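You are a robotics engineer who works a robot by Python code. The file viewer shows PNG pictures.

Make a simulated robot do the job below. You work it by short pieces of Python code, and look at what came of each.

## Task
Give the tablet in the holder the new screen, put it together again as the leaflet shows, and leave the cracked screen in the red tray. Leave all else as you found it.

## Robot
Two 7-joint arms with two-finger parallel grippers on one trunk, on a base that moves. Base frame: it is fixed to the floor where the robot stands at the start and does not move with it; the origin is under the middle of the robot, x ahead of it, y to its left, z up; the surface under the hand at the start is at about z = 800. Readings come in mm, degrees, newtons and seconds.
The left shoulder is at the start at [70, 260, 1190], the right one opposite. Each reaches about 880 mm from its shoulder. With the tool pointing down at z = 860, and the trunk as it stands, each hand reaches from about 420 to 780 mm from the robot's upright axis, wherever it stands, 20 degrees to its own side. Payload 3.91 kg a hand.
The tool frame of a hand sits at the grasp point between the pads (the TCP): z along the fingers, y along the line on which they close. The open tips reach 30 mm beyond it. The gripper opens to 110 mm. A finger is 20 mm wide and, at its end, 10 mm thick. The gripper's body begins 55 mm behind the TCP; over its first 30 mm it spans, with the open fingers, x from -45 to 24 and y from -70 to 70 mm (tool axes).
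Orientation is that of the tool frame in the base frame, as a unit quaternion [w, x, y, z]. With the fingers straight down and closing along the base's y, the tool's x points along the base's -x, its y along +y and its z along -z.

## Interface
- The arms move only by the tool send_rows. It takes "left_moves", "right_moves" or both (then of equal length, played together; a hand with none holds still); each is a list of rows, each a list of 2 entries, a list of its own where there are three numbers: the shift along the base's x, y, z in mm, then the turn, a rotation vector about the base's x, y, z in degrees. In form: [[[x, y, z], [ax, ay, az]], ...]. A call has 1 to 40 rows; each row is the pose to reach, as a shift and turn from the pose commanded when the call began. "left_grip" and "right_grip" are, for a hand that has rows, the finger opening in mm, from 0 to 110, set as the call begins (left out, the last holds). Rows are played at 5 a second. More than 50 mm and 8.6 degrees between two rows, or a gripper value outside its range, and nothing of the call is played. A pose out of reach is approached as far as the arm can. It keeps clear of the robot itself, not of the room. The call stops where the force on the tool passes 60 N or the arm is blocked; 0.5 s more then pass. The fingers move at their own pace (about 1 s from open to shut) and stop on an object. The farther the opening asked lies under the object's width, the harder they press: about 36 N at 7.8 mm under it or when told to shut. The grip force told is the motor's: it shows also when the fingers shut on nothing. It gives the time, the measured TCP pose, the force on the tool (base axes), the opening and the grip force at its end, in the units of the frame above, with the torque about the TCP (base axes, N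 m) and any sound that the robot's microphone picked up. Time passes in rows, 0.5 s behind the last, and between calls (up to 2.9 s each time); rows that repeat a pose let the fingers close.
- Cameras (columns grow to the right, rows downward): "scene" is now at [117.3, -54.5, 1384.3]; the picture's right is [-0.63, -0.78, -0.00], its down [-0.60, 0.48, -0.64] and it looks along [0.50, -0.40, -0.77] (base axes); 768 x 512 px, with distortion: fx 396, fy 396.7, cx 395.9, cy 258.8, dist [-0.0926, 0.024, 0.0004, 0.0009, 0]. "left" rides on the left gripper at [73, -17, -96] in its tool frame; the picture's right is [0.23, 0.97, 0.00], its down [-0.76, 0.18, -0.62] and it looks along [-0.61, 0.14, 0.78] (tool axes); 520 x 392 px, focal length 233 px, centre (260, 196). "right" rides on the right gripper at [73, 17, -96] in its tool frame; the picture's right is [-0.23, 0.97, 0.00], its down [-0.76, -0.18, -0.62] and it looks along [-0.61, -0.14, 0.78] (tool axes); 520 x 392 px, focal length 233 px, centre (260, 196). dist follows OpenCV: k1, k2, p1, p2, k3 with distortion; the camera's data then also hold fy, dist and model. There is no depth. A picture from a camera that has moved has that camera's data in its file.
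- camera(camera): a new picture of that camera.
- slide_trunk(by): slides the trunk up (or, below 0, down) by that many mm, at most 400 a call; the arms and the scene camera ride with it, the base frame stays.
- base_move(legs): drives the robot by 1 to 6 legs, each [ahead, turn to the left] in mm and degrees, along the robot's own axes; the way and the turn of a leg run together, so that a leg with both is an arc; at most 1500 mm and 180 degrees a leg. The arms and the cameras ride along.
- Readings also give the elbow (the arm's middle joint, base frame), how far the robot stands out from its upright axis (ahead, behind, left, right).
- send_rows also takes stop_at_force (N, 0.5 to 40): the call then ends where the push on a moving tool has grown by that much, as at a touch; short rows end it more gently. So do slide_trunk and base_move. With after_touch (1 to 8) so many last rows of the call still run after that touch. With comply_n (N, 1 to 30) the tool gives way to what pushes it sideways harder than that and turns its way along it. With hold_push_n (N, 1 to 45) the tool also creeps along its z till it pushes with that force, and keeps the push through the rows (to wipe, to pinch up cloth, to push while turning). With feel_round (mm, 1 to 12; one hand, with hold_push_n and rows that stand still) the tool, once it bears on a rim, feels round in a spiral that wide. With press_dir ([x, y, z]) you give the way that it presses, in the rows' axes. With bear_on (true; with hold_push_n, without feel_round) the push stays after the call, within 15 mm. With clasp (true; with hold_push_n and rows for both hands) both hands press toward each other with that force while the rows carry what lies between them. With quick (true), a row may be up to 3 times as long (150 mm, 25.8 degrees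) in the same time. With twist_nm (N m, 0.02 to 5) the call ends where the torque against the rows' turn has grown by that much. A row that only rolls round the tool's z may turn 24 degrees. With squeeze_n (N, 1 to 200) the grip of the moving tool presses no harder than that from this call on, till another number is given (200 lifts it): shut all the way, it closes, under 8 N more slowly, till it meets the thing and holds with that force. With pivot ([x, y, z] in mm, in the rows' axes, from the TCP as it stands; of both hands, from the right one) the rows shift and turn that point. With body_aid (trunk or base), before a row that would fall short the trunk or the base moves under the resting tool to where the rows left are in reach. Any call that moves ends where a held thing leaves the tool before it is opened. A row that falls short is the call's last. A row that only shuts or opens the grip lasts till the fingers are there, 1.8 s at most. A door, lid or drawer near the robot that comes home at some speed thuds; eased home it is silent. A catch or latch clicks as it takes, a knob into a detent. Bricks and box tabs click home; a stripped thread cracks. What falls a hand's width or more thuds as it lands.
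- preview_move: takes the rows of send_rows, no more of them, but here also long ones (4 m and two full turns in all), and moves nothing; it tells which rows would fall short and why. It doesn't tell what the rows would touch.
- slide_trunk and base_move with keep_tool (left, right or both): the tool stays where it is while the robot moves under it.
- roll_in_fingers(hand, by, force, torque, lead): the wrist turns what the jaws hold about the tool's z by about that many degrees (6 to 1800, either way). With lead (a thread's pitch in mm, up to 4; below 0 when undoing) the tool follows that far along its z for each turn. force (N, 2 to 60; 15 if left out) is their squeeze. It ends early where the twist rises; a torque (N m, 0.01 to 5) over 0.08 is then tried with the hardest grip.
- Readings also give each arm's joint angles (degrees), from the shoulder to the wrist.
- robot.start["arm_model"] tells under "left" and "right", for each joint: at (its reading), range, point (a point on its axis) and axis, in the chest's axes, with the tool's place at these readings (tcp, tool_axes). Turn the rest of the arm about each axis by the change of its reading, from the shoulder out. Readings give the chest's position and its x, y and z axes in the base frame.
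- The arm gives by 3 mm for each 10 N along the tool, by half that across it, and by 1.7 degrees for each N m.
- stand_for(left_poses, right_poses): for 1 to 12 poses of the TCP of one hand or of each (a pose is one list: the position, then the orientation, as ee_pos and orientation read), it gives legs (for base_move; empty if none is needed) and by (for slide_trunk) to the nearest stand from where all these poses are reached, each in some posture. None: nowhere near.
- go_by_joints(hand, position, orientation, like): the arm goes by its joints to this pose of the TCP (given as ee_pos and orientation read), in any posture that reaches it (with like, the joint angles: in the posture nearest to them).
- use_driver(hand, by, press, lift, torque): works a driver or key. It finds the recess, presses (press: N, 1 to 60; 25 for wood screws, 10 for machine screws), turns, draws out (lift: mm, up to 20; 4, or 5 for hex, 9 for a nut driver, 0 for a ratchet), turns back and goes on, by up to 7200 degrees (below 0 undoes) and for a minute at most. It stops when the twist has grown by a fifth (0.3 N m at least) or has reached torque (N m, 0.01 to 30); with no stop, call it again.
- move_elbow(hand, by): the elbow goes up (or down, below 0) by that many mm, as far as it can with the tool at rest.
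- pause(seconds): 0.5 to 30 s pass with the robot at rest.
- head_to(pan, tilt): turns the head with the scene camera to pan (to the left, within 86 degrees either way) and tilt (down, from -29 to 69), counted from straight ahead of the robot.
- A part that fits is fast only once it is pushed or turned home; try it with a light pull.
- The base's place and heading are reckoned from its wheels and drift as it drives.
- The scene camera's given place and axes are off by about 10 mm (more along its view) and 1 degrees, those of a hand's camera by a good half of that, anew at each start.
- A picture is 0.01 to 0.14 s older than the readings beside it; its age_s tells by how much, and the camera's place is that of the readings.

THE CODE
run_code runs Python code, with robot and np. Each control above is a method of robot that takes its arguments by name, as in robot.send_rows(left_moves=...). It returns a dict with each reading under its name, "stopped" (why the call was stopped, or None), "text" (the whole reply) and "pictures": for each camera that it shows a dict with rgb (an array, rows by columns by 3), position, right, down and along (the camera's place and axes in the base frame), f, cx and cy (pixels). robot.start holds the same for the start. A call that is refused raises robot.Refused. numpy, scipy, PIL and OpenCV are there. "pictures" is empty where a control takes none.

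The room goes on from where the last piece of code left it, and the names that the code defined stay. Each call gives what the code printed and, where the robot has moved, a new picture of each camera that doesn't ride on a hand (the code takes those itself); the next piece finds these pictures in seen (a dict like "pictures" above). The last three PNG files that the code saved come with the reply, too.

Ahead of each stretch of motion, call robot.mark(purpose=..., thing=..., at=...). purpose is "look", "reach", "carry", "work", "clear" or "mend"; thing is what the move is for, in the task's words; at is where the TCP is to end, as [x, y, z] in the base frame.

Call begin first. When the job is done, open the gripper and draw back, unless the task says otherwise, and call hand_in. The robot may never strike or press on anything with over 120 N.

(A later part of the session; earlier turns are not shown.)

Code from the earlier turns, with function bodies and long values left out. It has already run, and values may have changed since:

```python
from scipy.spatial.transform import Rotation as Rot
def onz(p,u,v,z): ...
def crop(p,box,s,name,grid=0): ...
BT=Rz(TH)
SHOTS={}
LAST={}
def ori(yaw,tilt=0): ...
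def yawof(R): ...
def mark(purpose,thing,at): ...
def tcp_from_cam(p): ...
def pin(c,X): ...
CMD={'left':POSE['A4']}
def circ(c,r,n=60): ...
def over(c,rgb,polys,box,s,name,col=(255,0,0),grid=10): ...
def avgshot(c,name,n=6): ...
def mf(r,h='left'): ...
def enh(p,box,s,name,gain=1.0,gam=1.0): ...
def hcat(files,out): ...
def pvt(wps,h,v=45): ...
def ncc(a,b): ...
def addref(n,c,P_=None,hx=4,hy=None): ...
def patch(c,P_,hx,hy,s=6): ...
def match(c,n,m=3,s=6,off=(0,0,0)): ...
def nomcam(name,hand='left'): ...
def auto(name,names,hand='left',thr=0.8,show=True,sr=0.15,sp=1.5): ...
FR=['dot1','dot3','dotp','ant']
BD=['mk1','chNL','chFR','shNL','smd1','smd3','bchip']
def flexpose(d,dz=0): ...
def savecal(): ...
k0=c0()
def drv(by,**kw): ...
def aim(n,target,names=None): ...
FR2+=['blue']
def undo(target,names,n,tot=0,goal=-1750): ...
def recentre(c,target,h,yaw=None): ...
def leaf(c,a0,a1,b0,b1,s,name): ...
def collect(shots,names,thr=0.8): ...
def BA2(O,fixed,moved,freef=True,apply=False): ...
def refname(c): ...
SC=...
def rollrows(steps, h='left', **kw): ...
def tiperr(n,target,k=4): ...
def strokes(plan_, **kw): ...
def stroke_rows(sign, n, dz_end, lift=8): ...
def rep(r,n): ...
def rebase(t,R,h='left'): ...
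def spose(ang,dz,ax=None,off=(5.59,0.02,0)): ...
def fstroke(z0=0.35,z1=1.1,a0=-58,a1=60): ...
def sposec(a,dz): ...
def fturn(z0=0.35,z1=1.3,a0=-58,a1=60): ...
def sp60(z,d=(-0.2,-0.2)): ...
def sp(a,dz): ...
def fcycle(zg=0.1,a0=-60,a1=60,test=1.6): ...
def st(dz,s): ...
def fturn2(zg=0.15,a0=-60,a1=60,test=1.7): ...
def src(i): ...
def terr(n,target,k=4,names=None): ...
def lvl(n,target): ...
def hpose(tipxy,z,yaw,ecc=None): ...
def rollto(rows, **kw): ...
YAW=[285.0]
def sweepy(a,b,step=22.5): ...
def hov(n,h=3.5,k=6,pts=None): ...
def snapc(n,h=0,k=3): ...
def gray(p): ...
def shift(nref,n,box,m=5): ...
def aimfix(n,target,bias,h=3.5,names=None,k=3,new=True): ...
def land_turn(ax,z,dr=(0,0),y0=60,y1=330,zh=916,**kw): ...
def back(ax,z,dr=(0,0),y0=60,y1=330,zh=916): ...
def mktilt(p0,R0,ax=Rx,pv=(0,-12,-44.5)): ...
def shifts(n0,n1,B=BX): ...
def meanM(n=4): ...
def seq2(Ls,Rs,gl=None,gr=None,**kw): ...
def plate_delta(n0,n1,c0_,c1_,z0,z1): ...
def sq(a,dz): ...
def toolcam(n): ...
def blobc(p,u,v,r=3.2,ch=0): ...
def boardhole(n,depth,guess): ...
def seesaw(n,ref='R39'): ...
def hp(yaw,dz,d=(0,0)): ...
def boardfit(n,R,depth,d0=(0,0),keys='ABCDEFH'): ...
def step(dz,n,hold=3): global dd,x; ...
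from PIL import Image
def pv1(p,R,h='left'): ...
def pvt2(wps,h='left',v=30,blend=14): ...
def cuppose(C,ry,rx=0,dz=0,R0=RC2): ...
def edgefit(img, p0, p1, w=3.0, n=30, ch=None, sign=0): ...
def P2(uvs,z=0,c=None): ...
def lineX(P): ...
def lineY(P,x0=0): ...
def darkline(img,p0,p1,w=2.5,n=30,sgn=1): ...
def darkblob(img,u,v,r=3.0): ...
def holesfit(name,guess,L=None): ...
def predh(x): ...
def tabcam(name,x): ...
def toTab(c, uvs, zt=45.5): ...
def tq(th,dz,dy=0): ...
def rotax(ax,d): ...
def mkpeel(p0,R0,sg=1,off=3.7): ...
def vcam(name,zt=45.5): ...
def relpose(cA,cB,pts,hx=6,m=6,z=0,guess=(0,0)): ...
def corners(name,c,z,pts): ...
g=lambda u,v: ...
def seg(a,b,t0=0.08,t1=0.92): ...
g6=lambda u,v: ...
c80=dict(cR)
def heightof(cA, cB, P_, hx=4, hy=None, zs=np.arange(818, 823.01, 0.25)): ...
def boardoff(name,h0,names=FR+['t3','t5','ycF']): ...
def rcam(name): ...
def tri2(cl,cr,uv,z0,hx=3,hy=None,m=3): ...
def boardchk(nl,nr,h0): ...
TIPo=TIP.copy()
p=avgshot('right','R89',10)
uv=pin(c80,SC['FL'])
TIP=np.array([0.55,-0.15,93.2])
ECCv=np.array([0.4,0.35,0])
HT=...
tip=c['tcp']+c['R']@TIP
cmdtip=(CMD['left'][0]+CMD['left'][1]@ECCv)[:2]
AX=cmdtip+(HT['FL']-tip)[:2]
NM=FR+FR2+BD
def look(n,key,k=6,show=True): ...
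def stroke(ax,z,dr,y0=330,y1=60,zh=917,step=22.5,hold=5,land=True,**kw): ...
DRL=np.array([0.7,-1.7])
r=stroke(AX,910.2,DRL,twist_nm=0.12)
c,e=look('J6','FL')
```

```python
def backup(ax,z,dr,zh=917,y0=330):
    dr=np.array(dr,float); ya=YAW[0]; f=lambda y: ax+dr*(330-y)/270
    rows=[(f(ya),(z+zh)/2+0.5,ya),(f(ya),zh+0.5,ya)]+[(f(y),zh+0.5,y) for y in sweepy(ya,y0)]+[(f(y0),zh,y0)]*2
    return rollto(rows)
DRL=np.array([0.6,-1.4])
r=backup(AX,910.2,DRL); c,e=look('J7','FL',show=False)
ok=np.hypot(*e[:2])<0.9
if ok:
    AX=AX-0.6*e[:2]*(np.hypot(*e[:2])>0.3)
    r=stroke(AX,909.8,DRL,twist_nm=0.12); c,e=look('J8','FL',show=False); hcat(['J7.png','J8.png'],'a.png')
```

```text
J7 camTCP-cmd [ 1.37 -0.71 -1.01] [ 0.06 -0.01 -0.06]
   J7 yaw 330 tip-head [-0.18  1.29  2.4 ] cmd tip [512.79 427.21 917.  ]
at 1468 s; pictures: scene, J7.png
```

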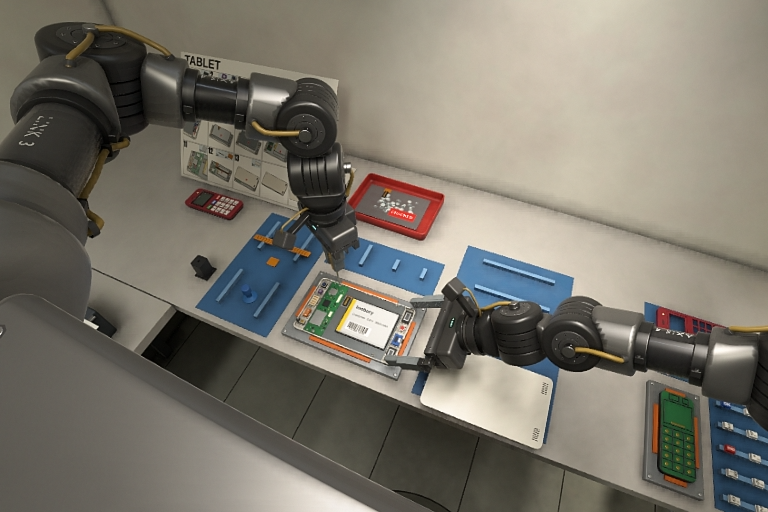

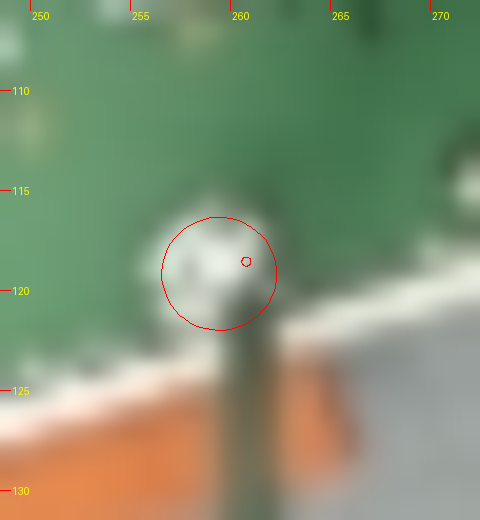

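```python
p=avgshot('right','R90',6); shifts('R89','R90',{'bat':(200,40,300,80),'far':(295,0+6,320,40),'near':(120,10,170,50)})
AX=AX-0.7*e[:2]
r=rollto([(AX,916.3,330),(AX,916,330),(AX,916,330)]); c,e=look('J7b','FL',show=False)
if np.hypot(*e[:2])<0.7:
    r=stroke(AX,909.8,DRL+[0,0.7],zh=916,twist_nm=0.12); c,e=look('J8','FL',show=False); hcat(['J7b.png','J8.png'],'a.png')
```

```text
bat            [0.2 0.3] 0.98
  far            [ 0.2 -0.2] 0.98
  near           [-0.3  0.3] 1.0
J7b camTCP-cmd [ 1.53 -1.93 -2.1 ] [ 0.   -0.   -0.15]
   J7b yaw 330 tip-head [-0.44 -0.31  1.85] cmd tip [512.91 426.31 916.  ]
end yaw 60 F [-1.85  0.46  7.03] M [-0.03  0.13  0.02] level 913.132 stop None heard None
J8 camTCP-cmd [ 0.79 -1.47  1.26] [ 0.1  -0.09 -0.21]
   J8 yaw 60 tip-head [ 0.1  -0.28 -2.8 ] cmd tip [513.51 425.61 909.8 ]
at 1473 s; pictures: scene, a.png
```

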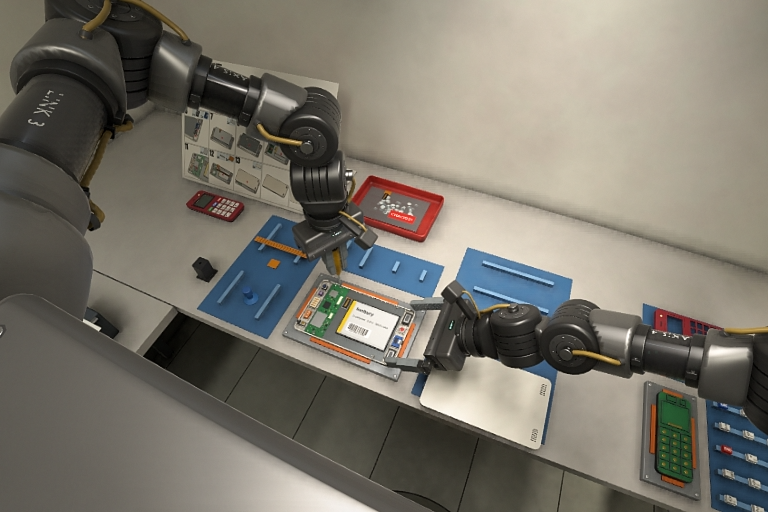

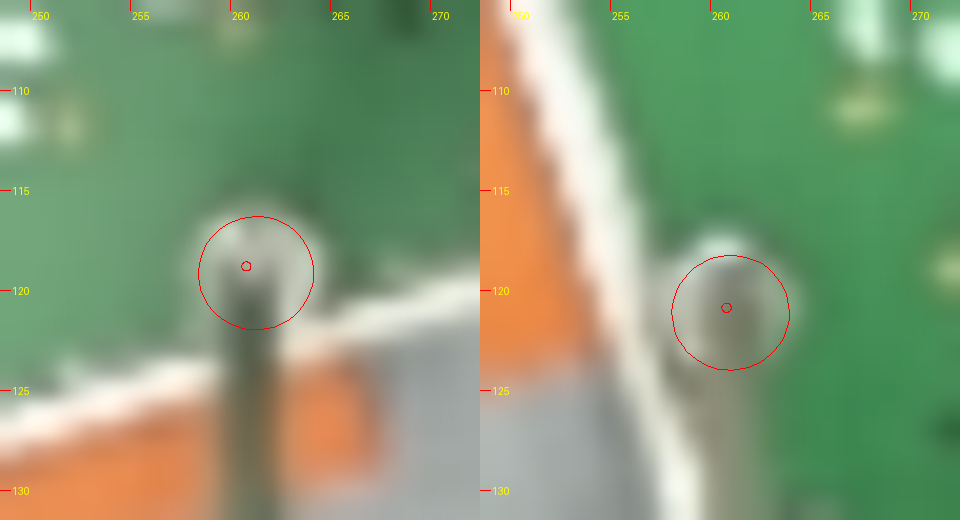

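```python
def backto(ax,z,zh=916.3,y0=330):
    ya=YAW[0]; p0=(CMD['left'][0]+CMD['left'][1]@ECCv)[:2]; f=lambda y: p0+(ax-p0)*(y-ya)/(y0-ya)
    rows=[(p0,(z+zh)/2+0.8,ya),(p0,zh+0.8,ya)]+[(f(y),zh+0.8,y) for y in sweepy(ya,y0)]+[(ax,zh,y0)]*2
    return rollto(rows)
def cycle(n,key,ax,end,z,zh=916.3,tol=0.65,**kw):
    r=backto(ax,z,zh); c,e=look(n+'h',key,show=False)
    if np.hypot(*e[:2])>tol:
        ax=ax-0.6*e[:2]; r=rollto([(ax,zh-0.2,330),(ax,zh-0.4,330),(ax,zh-0.4,330)]); zh-=0.4; c,e=look(n+'h',key,show=False)
        if np.hypot(*e[:2])>0.8: print('NOT LANDED'); return None
    r=stroke(ax,z,np.array(end)-ax,zh=zh,**kw); c,e=look(n,key,show=False); hcat([n+'h.png',n+'.png'],'a.png'); return r
AX=np.array([513.0,426.1]); EN=np.array([513.3,425.6])
r=cycle('J9','FL',AX,EN,909.6,twist_nm=0.1); print(LAST['chest position'])
```

```text
J9h camTCP-cmd [ 0.98 -0.85 -2.05] [-0.11 -0.01  0.11]
   J9h yaw 331 tip-head [-0.39  0.52  1.16] cmd tip [513.  426.1 916.3]
end yaw 60 F [-0.63  0.39  6.  ] M [ 0.04  0.02 -0.02] level 912.52 stop None heard None
J9 camTCP-cmd [-0.35 -0.17 -0.8 ] [-0.01 -0.03 -0.27]
   J9 yaw 60 tip-head [ 0.16 -0.24 -3.23] cmd tip [513.3 425.6 909.6]
[130.1, 1.1, 1293.9]
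at 1481 s; pictures: scene, a.png
```

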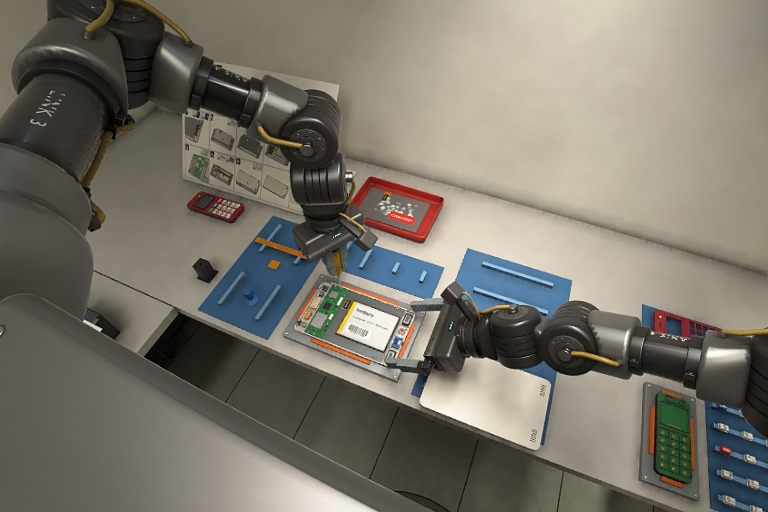

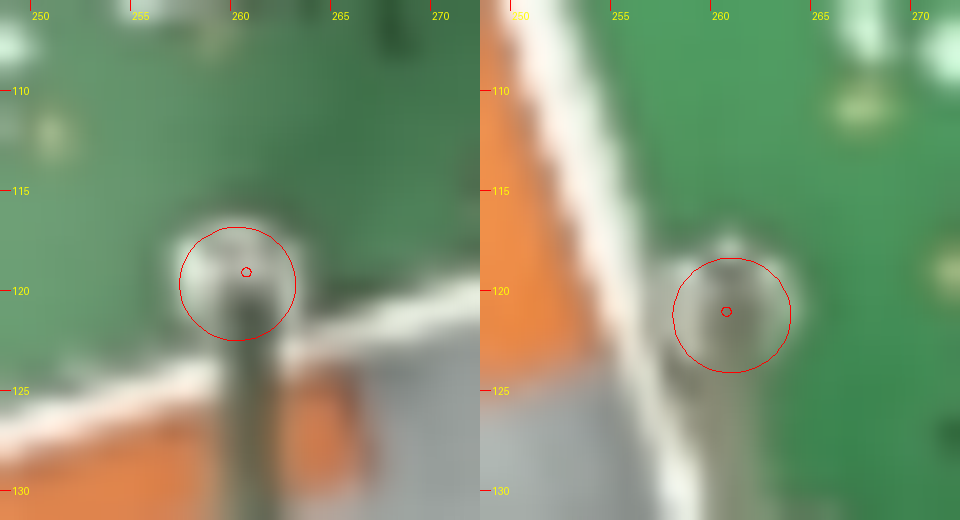

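```python
AX=np.array([513.15,425.9])
r=cycle('J10','FL',AX,EN,908.8,zh=915.8,step=12,twist_nm=0.08); print(r['text'][:400])
```

```text
J10h camTCP-cmd [ 1.43 -0.75 -1.98] [-0.07  0.17  0.12]
   J10h yaw 330 tip-head [-0.58  0.38  1.69] cmd tip [513.15 425.9  915.8 ]
J10h camTCP-cmd [ 1.29 -0.84 -1.79] [-0.05  0.16 -0.05]
   J10h yaw 330 tip-head [-0.02  0.1   0.9 ] cmd tip [513.5  425.67 915.4 ]
end yaw 60 F [-1.54  1.19  9.16] M [0.05 0.15 0.02] level 912.9839999999999 stop None heard None
J10 camTCP-cmd [ 0.34 -1.56  1.09] [ 0.12  0.18 -0.06]
   J10 yaw 60 tip-head [ 0.23 -0.51 -3.03] cmd tip [513.3 425.6 908.8]
clock: 1491.1
left_ee_pos: [516.1, -420.0, 911.6]
left_orientation: [0.001, 0.163, 0.987, 0.002]
left_ft_force: [0.3, 0.8, 9.1]
left_mean force: [0.87, 1.74, 9.16]
left_ft_torque: [0.16, -0.02, 0.02]
left_grip_width: 13.0
left_gripper_force: 35.6
left_joint angles: [93.2, 40.9, -123.8, 105.3, -58.8, -5.5, -145.5]
left_elbow: [668.0, -293.3, 1302.1]
right_ee_pos: [335.3, -400.1, 851.4]
right_orient
at 1491 s; pictures: scene, a.png
```

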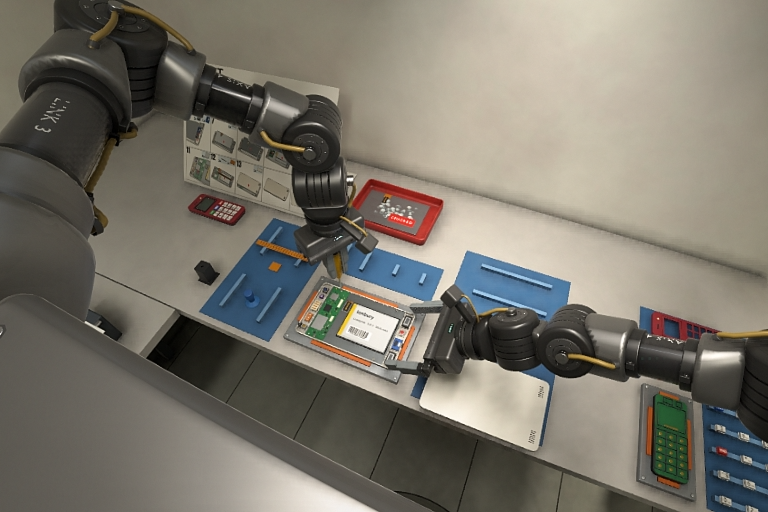

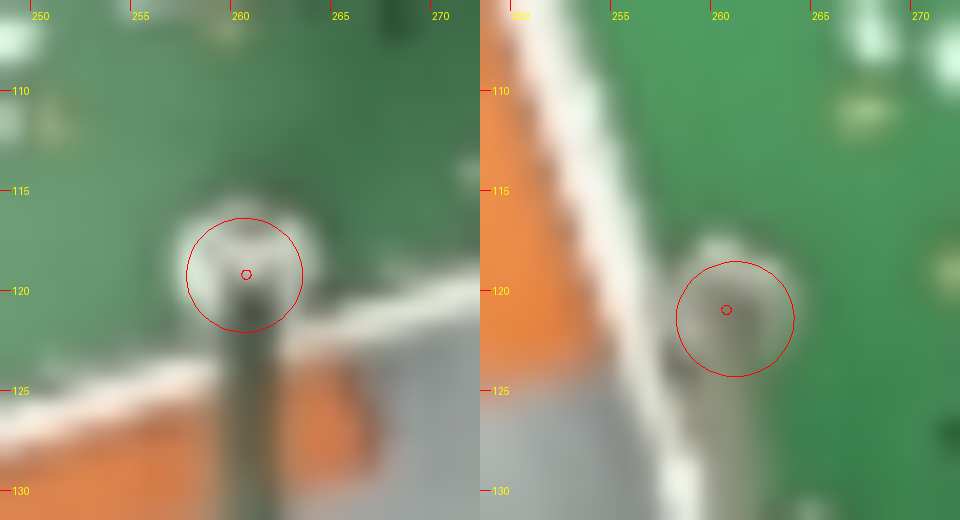

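```python
for n in ('J6','J8','J9','J10'):
    p=SHOTS[n]; a,Ra=tcp_from_cam(p); print(n,'meas',p['tcp'],'camtcp',a,'cmd',p['cmd'][0])
for n in ('J8','J9','J10'):
    print(n); shifts('J6',n,{'smd':(264,104,285,122),'wall':(240,100,257,135),'sq':(280,110,310,140),'chip':(320,90,370,140),'drv':(254,138,270,152),'up':(230,40,290,90)})
print(LAST['chest position'])
fs=[]
for n in ('J5','J7','J7b','J9h','J10h'):
    enh(SHOTS[n],(252,110,270,128),16,n+'.png',1,1.0); fs.append(n+'.png')
hcat(fs,'a.png')
p=avgshot('right','R91',10)
crop(SHOTS['R89'],(280,0,320,16),16,'t1.png',5);crop(p,(280,0,320,16),16,'t2.png',5); hcat(['t1.png','t2.png'],'b.png')
Image.fromarray(SHOTS['J10']['rgb']).resize((1040,784),Image.BICUBIC).save('c.png')
```

```text
J6 meas [513.2  423.86 913.  ] camtcp [513.9  425.27 910.05] cmd [513.99 425.68 910.2 ]
J8 meas [513.2  424.37 913.2 ] camtcp [514.8  424.31 911.06] cmd [514.02 425.78 909.8 ]
J9 meas [512.65 425.7  911.3 ] camtcp [513.45 425.6  908.8 ] cmd [513.8  425.77 909.6 ]
J10 meas [512.99 423.8  911.6 ] camtcp [514.14 424.21 909.89] cmd [513.8  425.77 908.8 ]
J8
  smd            [0.  0.2] 1.0
  wall           [0.  0.2] 0.99
  sq             [0.  0.2] 0.98
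  chip           [0.  0.5] 0.99
  drv            [0.3 0.2] 0.96
  up             [0.2 0.2] 0.99
J9
  smd            [0.2 0.3] 0.99
  wall           [0.  0.3] 0.99
  sq             [0.2 0.3] 0.98
  chip           [0.3 0.5] 0.98
  drv            [0.2 0.3] 0.95
  up             [0.2 0.3] 0.99
J10
  smd            [0.3 0.5] 0.99
  wall           [0. 0.] 0.99
  sq             [0.2 0.5] 0.98
  chip           [0.3 0.8] 0.99
  drv            [0.2 0.3] 0.93
  up             [0.5 0.3] 0.99
[128.8, 0.9, 1301.4]
at 1491 s; pictures: a.png, b.png, c.png
```

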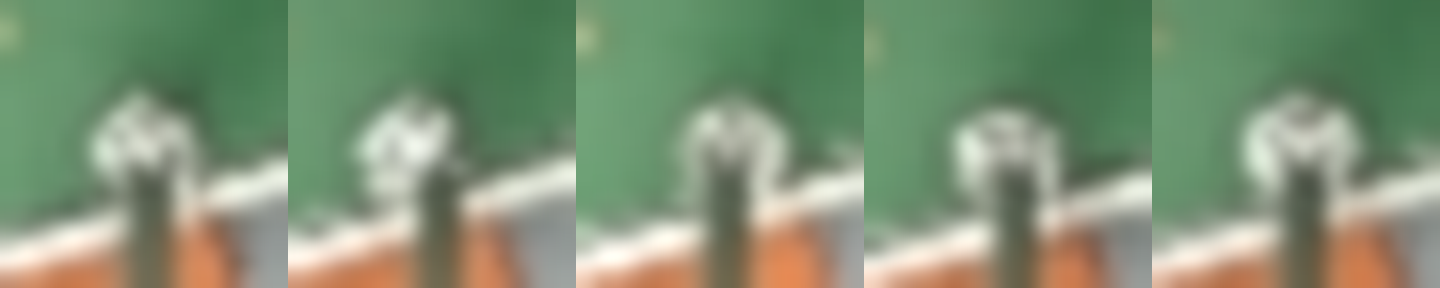

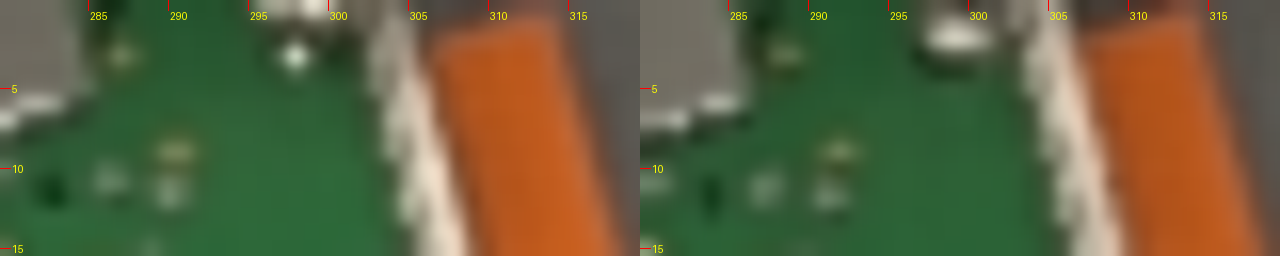

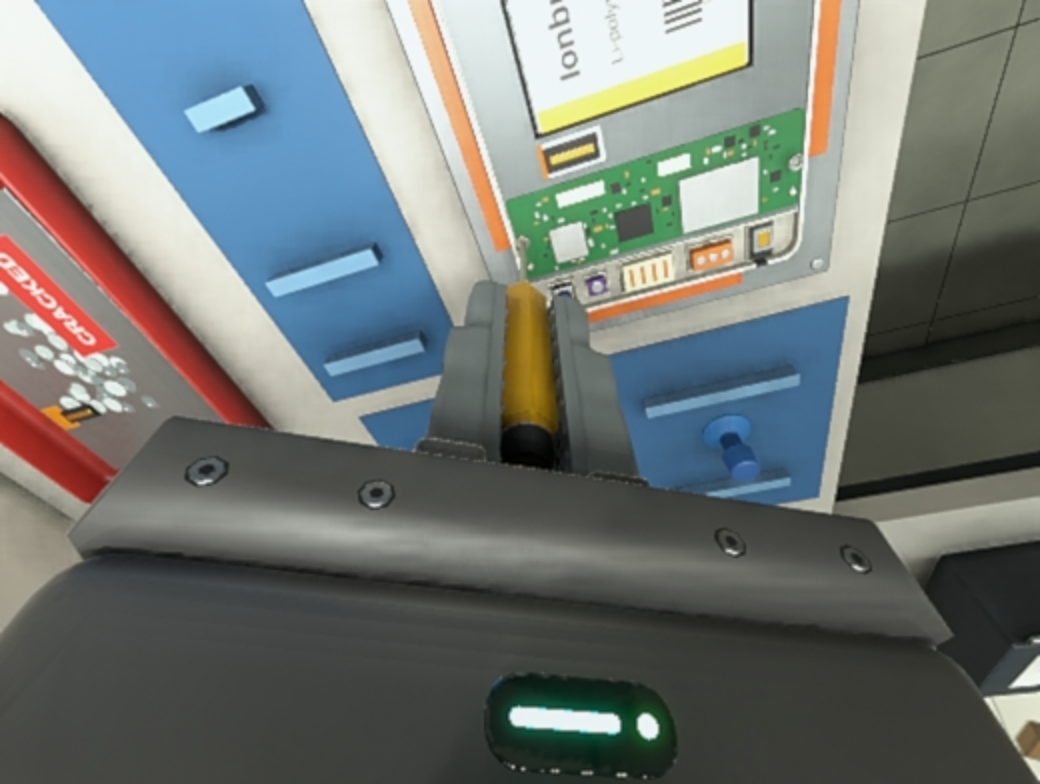

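```python
def stroke2(ax,end,z,y1=60,zh=916,step=22.5,hold=5,land=True,**kw):
    ya=YAW[0]; ax=np.array(ax,float); end=np.array(end,float)
    rows=([(ax,zh-(zh-z)*f,ya) for f in (0.35,0.75,1.0)] if land else [])+[(ax+(end-ax)*(ya-y)/(ya-y1),z,y) for y in sweepy(ya,y1,step)]
    rows+=[rows[-1]]*hold
    r=rollto(rows,**kw); F=BT.T@np.array(r['left_ft_force']); M=BT.T@np.array(r['left_ft_torque'])
    print('end yaw %.1f'%YAW[0],'F',F,mf(r),'M',M,'stop',r['stopped'],'heard',r.get('heard')); return r
def cycle(n,key,ax,end,z,zh=916.3,tol=0.65,y0=330,**kw):
    r=backto(ax,z,zh,y0); c,e=look(n+'h',key,show=False)
    if np.hypot(*e[:2])>tol:
        ax=ax-0.6*e[:2]; r=rollto([(ax,zh-0.2,y0),(ax,zh-0.4,y0),(ax,zh-0.4,y0)]); zh-=0.4; c,e=look(n+'h',key,show=False)
        if np.hypot(*e[:2])>0.8: print('NOT LANDED'); return None
    r=stroke2(ax,end,z,zh=zh,**kw); c,e=look(n,key,show=False); hcat([n+'h.png',n+'.png'],'a.png'); return r
AX=np.array([513.3,425.7])
r=cycle('J11','FL',AX,EN,908.8,zh=915.5,y0=240,step=7.5,twist_nm=0.07)
p=avgshot('right','R92',10)
crop(SHOTS['R91'],(280,0,320,16),16,'t1.png',5);crop(p,(280,0,320,16),16,'t2.png',5); hcat(['t1.png','t2.png'],'b.png')
```

```text
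J11h camTCP-cmd [ 1.58 -1.95 -1.3 ] [-0.1  -0.05 -0.01]
   J11h yaw 240 tip-head [0.23 0.16 1.17] cmd tip [513.3 425.7 915.5]
end yaw 60.0 F [ 0.27 -0.16  4.9 ] [-0.28  0.3   5.34] M [-0.04  0.06  0.  ] stop None heard None
J11 camTCP-cmd [0.9  0.22 0.26] [0.06 0.04 0.12]
   J11 yaw 60 tip-head [ 0.14 -0.45 -3.36] cmd tip [513.3 425.6 908.8]
at 1500 s; pictures: scene, a.png, b.png
```

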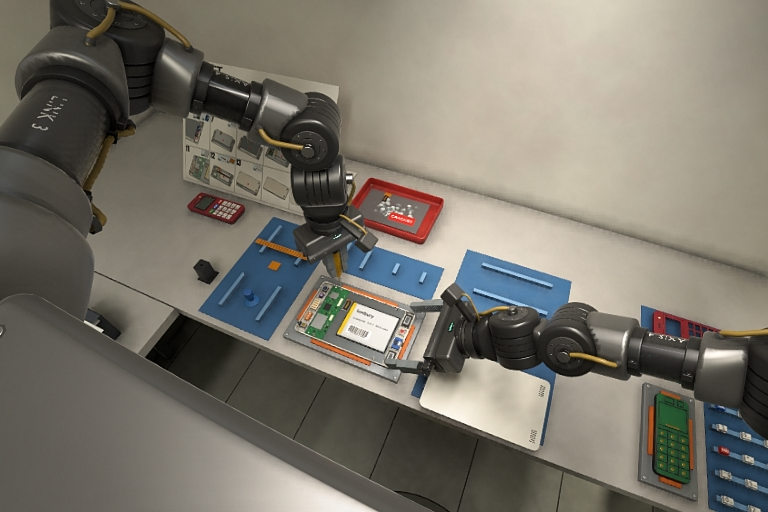

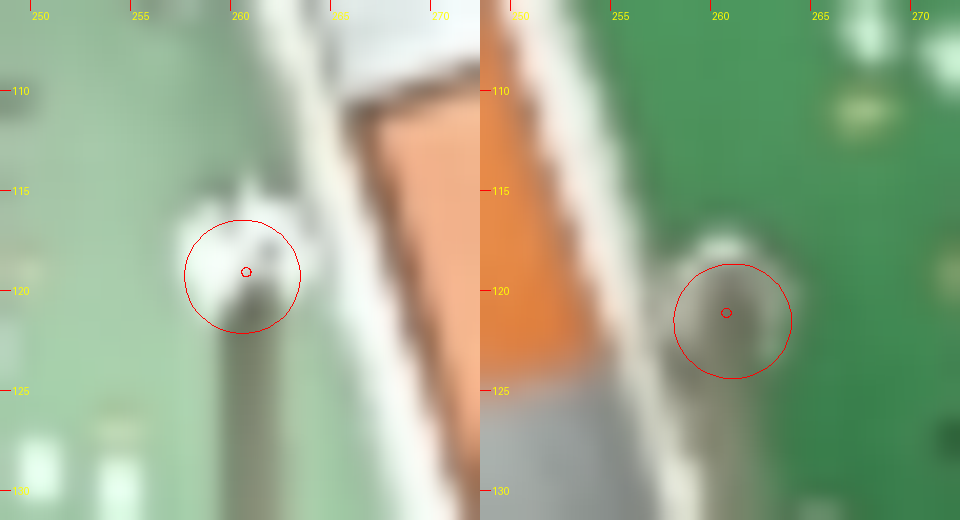

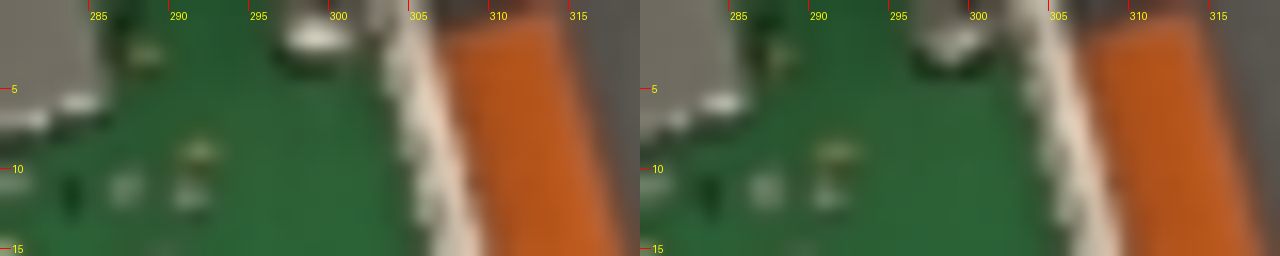

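```python
fs=[]
p=avgshot('right','R92',30)
for n in ('R89','R91','R92'):
    cr=rcam(n)
    P=HT['FL']*[1,1,0]
    print(n,[ (z,pin(cr,P+[-0.4,-2.47,z]).round(2)) for z in (817.4,818,819,819.3,820.9)])
    over(cr,np.clip((SHOTS[n]['rgb']/255.)**0.7*255,0,255).astype('u1'),[circ(P+[0,0,817.4],2.5),circ(P+[0,0,819.3],2.5)],(290,0,308,12),26,n+'.png',grid=2); fs.append(n+'.png')
hcat(fs,'a.png')
fs=[]
for n in ('R89','R91','R92'):
    cr=rcam(n); P=HT['NL']*[1,1,0]; uv=pin(cr,P+[0,0,819]); u,v=int(uv[0]),int(uv[1])
    over(cr,SHOTS[n]['rgb'],[circ(P+[0,0,817.4],2.5),circ(P+[0,0,820.9],2.5)],(u-9,max(0,v-8),u+9,v+8),26,n+'b.png',grid=2); fs.append(n+'b.png')
hcat(fs,'b.png')
for n in ('R89','R91','R92'): print(n); print(SHOTS[n]['rgb'][0:8,294:304].mean(2).round())
```

```text
R89 [(817.4, array([298.3 ,   5.17])), (818, array([298.28,   4.45])), (819, array([298.24,   3.25])), (819.3, array([298.23,   2.88])), (820.9, array([298.18,   0.92]))]
R91 [(817.4, array([299.84,   5.38])), (818, array([299.82,   4.66])), (819, array([299.8 ,   3.45])), (819.3, array([299.79,   3.09])), (820.9, array([299.75,   1.13]))]
R92 [(817.4, array([299.91,   5.37])), (818, array([299.89,   4.65])), (819, array([299.86,   3.44])), (819.3, array([299.86,   3.08])), (820.9, array([299.81,   1.12]))]
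R89
[[ 52.  69. 133. 151. 142. 206. 168.  94.  97.  93.]
 [ 55.  57.  67.  73.  70.  93.  92.  70.  87.  95.]
 [ 57.  57.  52.  54.  91.  54.  58.  44.  60. 115.]
 [ 59.  58.  52.  93. 193.  89.  43.  41.  62. 130.]
 [ 59.  59.  55.  63.  97.  65.  51.  49.  62. 117.]
 [ 61.  61.  60.  59.  62.  63.  59.  58.  68. 112.]
 [ 65.  64.  64.  63.  64.  65.  62.  61.  58.  77.]
 [ 66.  66.  66.  64.  65.  65.  63.  62.  60.  77.]]
R91
[[ 53.  53.  55.  65.  85.  82.  62.  77.  80. 119.]
 [ 54.  54.  56.  72. 118. 155. 138. 105.  85. 115.]
 [ 54.  55.  54.  67. 151. 195. 184. 139.  82.  70.]
 [ 54.  56.  55.  36.  64.  83.  83.  81.  68.  72.]
 [ 56.  57.  59.  50.  40.  43.  49.  64.  58.  70.]
 [ 58.  59.  60.  59.  61.  65.  63.  62.  57.  69.]
 [ 62.  63.  63.  61.  62.  64.  65.  60.  58.  56.]
 [ 64.  63.  63.  62.  63.  64.  65.  61.  60.  58.]]
R92
[[ 50.  50.  56.  76.  82.  80.  53.  73.  77. 127.]
 [ 53.  53.  60.  77.  85. 102. 107. 100.  88. 111.]
 [ 53.  52.  56.  81. 112. 134. 156. 101.  67.  85.]
 [ 54.  55.  54.  43.  88. 122.  81.  45.  55.  67.]
 [ 55.  56.  57.  38.  38.  51.  33.  44.  59.  62.]
 [ 58.  59.  61.  60.  61.  61.  64.  63.  60.  72.]
 [ 62.  62.  62.  62.  63.  64.  66.  64.  58.  65.]
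 [ 63.  63.  62.  62.  63.  64.  65.  63.  60.  59.]]
at 1500 s; pictures: a.png, b.png
```

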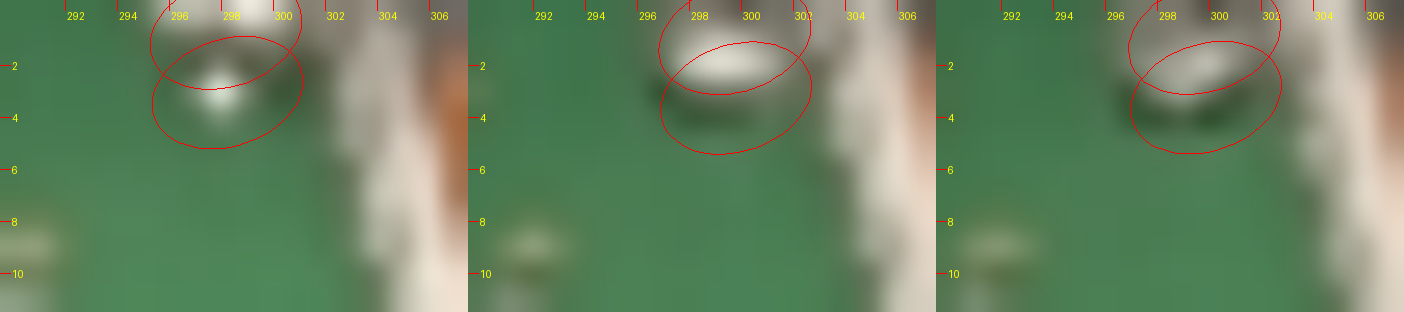

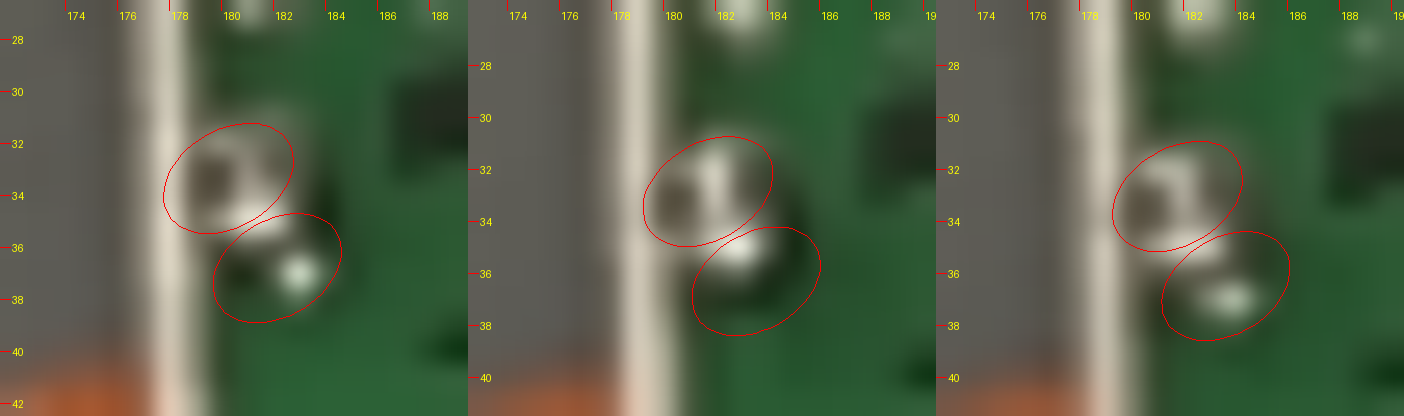

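```python
AX=np.array([513.4,425.75])
r=cycle('J12','FL',AX,EN,908.2,zh=915.2,y0=330,step=10,twist_nm=0.07)
p=avgshot('right','R93',20); print(p['rgb'][0:8,294:304].mean(2).round()); print(r['text'][:300])
```

```text
J12h camTCP-cmd [-0.08 -2.16 -0.8 ] [-0.12 -0.12 -0.03]
   J12h yaw 330 tip-head [ 0.48 -1.15  0.96] cmd tip [513.4  425.75 915.2 ]
J12h camTCP-cmd [ 1.57 -1.54 -0.88] [-0.23 -0.1  -0.23]
   J12h yaw 330 tip-head [-0.06  0.65  0.3 ] cmd tip [513.11 426.44 914.8 ]
end yaw 60.0 F [-0.18  1.16  7.9 ] [-0.86  0.94  8.4 ] M [0.08 0.05 0.02] stop None heard None
J12 camTCP-cmd [ 0.77 -0.7   2.  ] [ 0.17  0.02 -0.08]
   J12 yaw 60 tip-head [ 0.24 -0.76 -3.31] cmd tip [513.3 425.6 908.2]
[[ 54.  52.  53.  59.  65.  58.  57.  62.  87. 110.]
 [ 54.  54.  55.  63.  66.  83.  83.  75.  93.  74.]
 [ 55.  54.  58.  66.  99. 172. 176. 120.  76.  54.]
 [ 54.  55.  55.  44.  92. 166. 164. 135.  71.  66.]
 [ 56.  56.  57.  44.  42.  69.  70.  68.  59.  71.]
 [ 58.  58.  60.  59.  54.  57.  59.  60.  61.  59.]
 [ 61.  62.  63.  62.  61.  64.  66.  62.  61.  58.]
 [ 62.  64.  62.  62.  62.  64.  65.  63.  62.  59.]]
clock: 1511.3
left_ee_pos: [516.7, -419.7, 910.1]
left_orientation: [0.001, 0.162, 0.987, 0.001]
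left_ft_force: [1.1, 0.4, 7.9]
left_mean force: [0.75, 1.03, 8.4]
left_ft_torque: [0.07, -0.07, 0.02]
left_grip_width: 13.0
left_gripper_force: 36.2
left_joint angles: [94.0, 40.7, -124.4, 105.9, -58.7,
at 1511 s; pictures: scene, a.png
```

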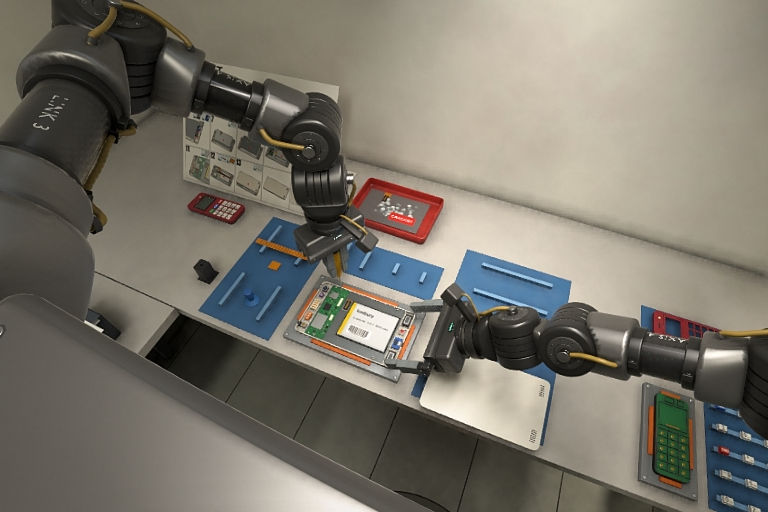

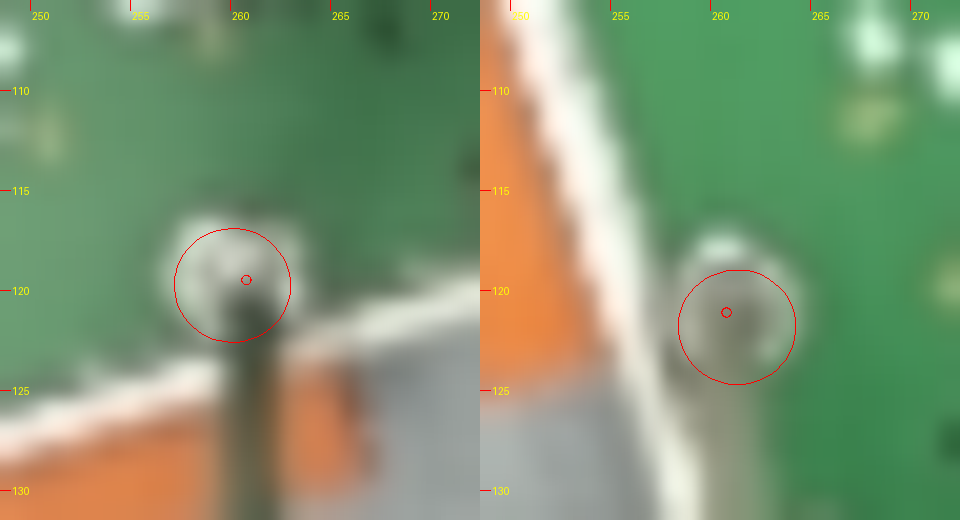

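```python
def headz(n,key,d=(-0.4,-2.47)):
    cr=rcam(n); P=HT[key]*[1,1,0]
    print(n,[ (z,pin(cr,P+[d[0],d[1],z]).round(2)) for z in (817.4,818.8,819.3)])
    return cr
fs=[]
for n in ('R91','R92','R93'):
    cr=headz(n,'FL'); P=HT['FL']*[1,1,0]
    over(cr,np.clip((SHOTS[n]['rgb']/255.)**0.7*255,0,255).astype('u1'),[circ(P+[0,0,817.4],2.5),circ(P+[0,0,818.8],2.5)],(290,0,308,12),26,n+'.png',grid=2); fs.append(n+'.png')
hcat(fs,'a.png')
print([k for k in SHOTS if SHOTS[k].get('cam')=='right'])
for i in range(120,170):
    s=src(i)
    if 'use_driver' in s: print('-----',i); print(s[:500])
```

```text
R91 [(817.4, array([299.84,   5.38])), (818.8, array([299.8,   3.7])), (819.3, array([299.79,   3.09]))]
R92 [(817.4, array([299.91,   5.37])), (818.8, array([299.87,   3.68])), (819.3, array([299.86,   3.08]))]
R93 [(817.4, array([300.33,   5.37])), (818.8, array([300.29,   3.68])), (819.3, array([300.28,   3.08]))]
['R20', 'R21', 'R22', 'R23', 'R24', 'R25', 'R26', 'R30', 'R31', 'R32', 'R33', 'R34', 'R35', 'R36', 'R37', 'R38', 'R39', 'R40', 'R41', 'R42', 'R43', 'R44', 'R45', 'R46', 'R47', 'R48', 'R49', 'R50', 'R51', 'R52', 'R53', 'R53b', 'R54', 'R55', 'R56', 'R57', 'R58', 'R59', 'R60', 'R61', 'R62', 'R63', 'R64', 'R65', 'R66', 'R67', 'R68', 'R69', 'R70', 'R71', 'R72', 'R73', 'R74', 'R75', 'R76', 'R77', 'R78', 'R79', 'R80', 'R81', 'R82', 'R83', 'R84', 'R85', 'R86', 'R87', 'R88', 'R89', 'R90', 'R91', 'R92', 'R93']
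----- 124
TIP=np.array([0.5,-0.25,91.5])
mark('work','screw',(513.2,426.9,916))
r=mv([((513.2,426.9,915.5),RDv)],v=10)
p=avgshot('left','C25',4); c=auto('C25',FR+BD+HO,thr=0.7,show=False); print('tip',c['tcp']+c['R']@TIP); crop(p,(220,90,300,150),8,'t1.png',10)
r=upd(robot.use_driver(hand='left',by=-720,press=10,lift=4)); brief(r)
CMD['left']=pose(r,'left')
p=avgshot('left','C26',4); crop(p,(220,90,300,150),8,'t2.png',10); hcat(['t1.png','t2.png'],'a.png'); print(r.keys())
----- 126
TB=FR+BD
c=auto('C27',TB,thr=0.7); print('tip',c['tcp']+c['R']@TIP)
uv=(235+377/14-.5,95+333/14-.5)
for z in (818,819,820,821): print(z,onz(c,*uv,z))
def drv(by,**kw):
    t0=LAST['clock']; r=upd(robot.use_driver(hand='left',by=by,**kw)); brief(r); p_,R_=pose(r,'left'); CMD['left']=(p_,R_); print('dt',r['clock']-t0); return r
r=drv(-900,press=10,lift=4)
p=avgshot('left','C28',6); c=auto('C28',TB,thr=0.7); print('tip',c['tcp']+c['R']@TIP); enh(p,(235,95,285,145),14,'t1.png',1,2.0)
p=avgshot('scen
at 1511 s; pictures: a.png
```

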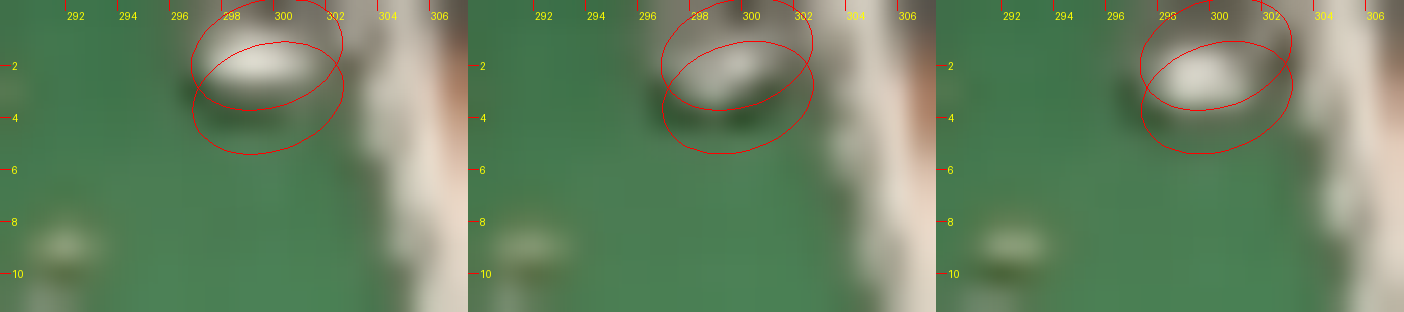

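```python
AX=np.array([513.25,425.75]); EN=np.array([513.2,425.8])
r=cycle('J13','FL',AX,EN,907.8,zh=914.8,y0=240,step=6,twist_nm=0.07)
p=avgshot('right','R94',20); print(p['rgb'][0:8,294:304].mean(2).round()); print(r['text'][:300])
```

```text
J13h camTCP-cmd [ 1.9  -1.81 -1.44] [ 0.12  0.02 -0.07]
   J13h yaw 240 tip-head [ 0.19  0.35 -0.03] cmd tip [513.25 425.75 914.8 ]
end yaw 60.0 F [-0.02  0.92  7.5 ] [-0.9   0.75  7.69] M [0.09 0.07 0.02] stop None heard None
J13 camTCP-cmd [ 0.52 -1.58  1.94] [0.13 0.07 0.27]
   J13 yaw 60 tip-head [ 0.19 -1.22 -3.26] cmd tip [513.2 425.8 907.8]
[[ 54.  54.  55.  67.  71.  57.  58.  73.  73.  58.]
 [ 55.  56.  57.  65.  64.  83.  63.  65.  91.  64.]
 [ 56.  55.  58.  70. 117. 181. 152. 102.  86.  67.]
 [ 56.  57.  56.  72. 164. 197. 182. 153.  88.  73.]
 [ 57.  58.  58.  43.  74.  89.  84.  79.  69.  76.]
 [ 60.  59.  62.  59.  55.  56.  59.  60.  59.  72.]
 [ 63.  64.  64.  63.  62.  64.  65.  62.  60.  58.]
 [ 63.  63.  63.  62.  62.  66.  66.  63.  62.  57.]]
clock: 1521.9
left_ee_pos: [516.9, -420.5, 912.2]
left_orientation: [0.0, 0.161, 0.987, 0.001]
left_ft_force: [0.9, 0.2, 7.5]
left_mean force: [0.56, 1.03, 7.69]
left_ft_torque: [0.09, -0.07, 0.02]
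left_grip_width: 13.0
left_gripper_force: 36.1
left_joint angles: [92.3, 41.3, -122.4, 105.3, -59.7, -
at 1522 s; pictures: scene, a.png
```

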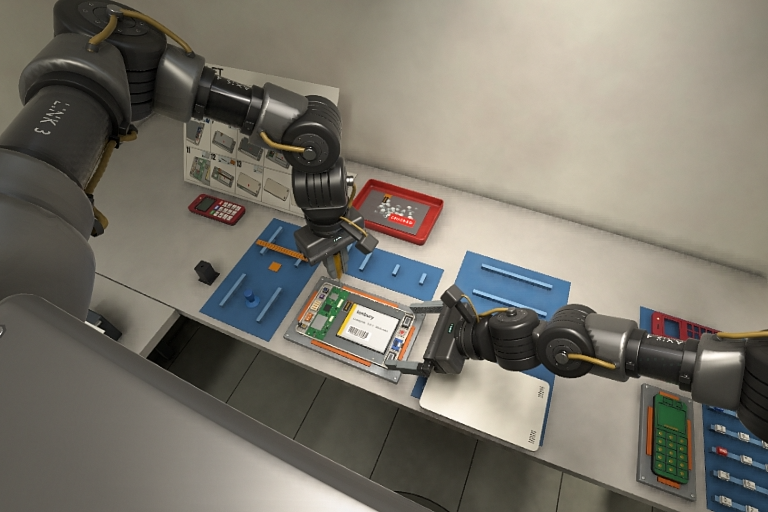

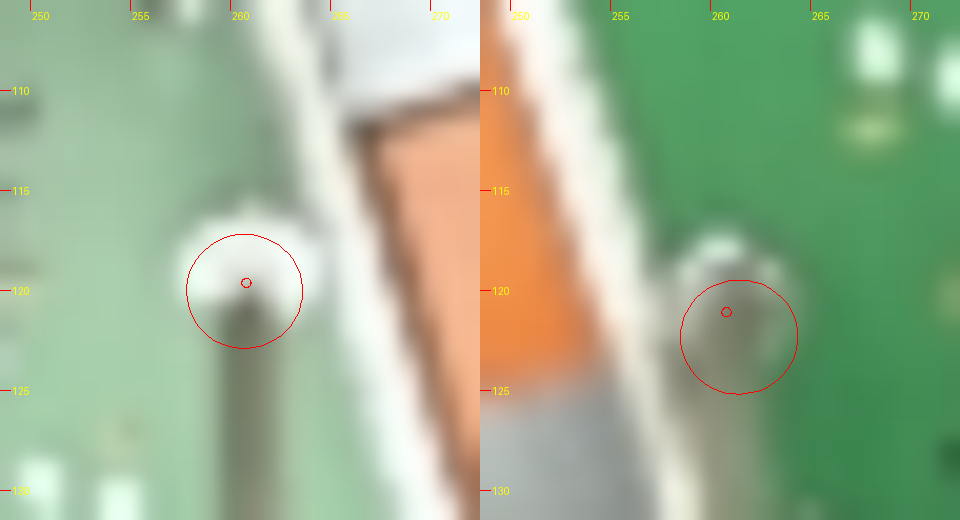

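```python
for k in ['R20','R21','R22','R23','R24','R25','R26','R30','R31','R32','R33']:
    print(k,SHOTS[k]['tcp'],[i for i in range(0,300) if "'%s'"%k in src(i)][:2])
for k in ('C25','C22','C23','C24','C26'):
    if k in SHOTS: print(k,SHOTS[k]['tcp'],yawof(SHOTS[k]['R']))
fs=[]
for n in ('C25','J11h','J13h'):
    crop(SHOTS[n],(235,95,285,145),10,n+'.png',5); fs.append(n+'.png')
hcat(fs,'a.png')
```

```text
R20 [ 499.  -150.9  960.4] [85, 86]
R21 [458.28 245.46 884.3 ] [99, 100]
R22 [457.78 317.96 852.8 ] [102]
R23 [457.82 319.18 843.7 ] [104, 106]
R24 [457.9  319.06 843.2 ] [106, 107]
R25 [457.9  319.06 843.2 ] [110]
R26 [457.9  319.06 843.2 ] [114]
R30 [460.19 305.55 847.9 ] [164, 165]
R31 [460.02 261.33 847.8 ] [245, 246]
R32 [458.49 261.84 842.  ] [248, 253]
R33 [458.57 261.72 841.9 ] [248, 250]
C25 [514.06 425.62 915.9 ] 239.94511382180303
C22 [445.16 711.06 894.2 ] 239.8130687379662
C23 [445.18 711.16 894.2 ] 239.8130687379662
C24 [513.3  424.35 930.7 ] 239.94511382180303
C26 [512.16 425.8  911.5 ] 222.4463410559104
at 1522 s; pictures: a.png
```

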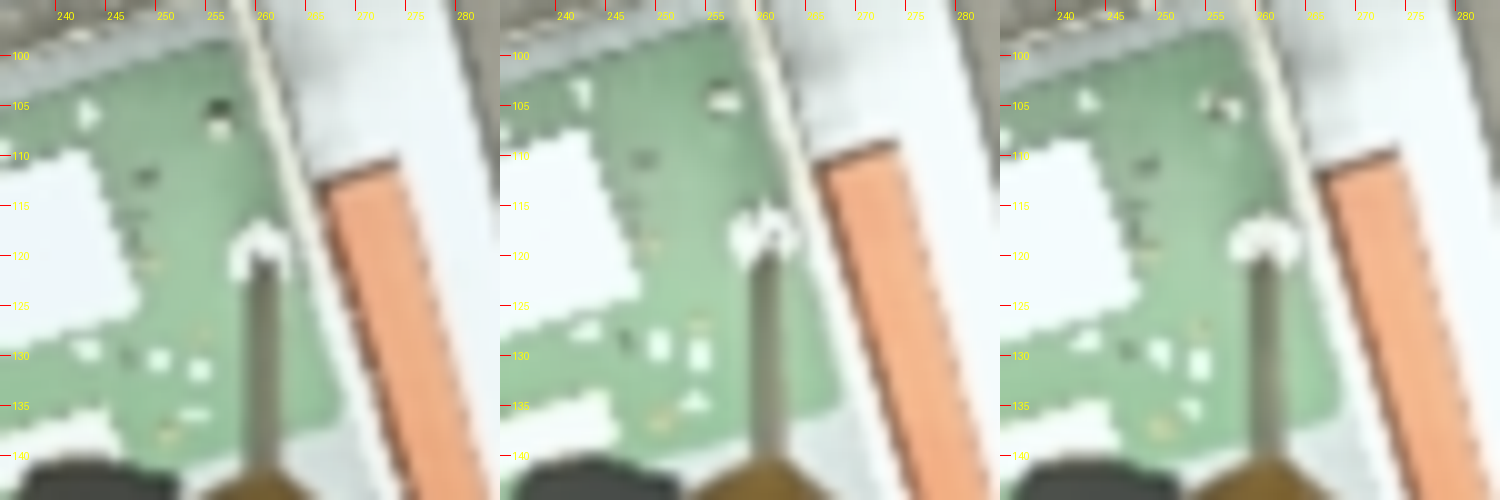

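```python
Image.fromarray(SHOTS['R24']['rgb']).crop((100,0,400,200)).resize((1200,800),Image.BICUBIC).save('a.png')
fs=[]
for n in ('R23','R24','R26'):
    try:
        cr=rcam(n)
    except Exception as ex:
        print(n,ex); continue
    for key in ('FL','NL'):
        P=HT[key]*[1,1,0]; uv=pin(cr,P+[0,0,818]); u,v=int(uv[0]),int(uv[1]); print(n,key,uv)
        over(cr,np.clip((SHOTS[n]['rgb']/255.)**0.7*255,0,255).astype('u1'),[circ(P+[0,0,817.4],2.5),circ(P+[0,0,818.8],2.5)],(u-9,v-8,u+9,v+8),14,n+key+'.png',grid=2); fs.append(n+key+'.png')
hcat(fs,'b.png')
```

```text
R23 FL [314.25  37.11]
R23 NL [172.54  76.63]
R24 FL [314.14  33.27]
R24 NL [169.78  73.87]
R26 FL [314.14  33.4 ]
R26 NL [169.77  73.98]
at 1522 s; pictures: a.png, b.png
```

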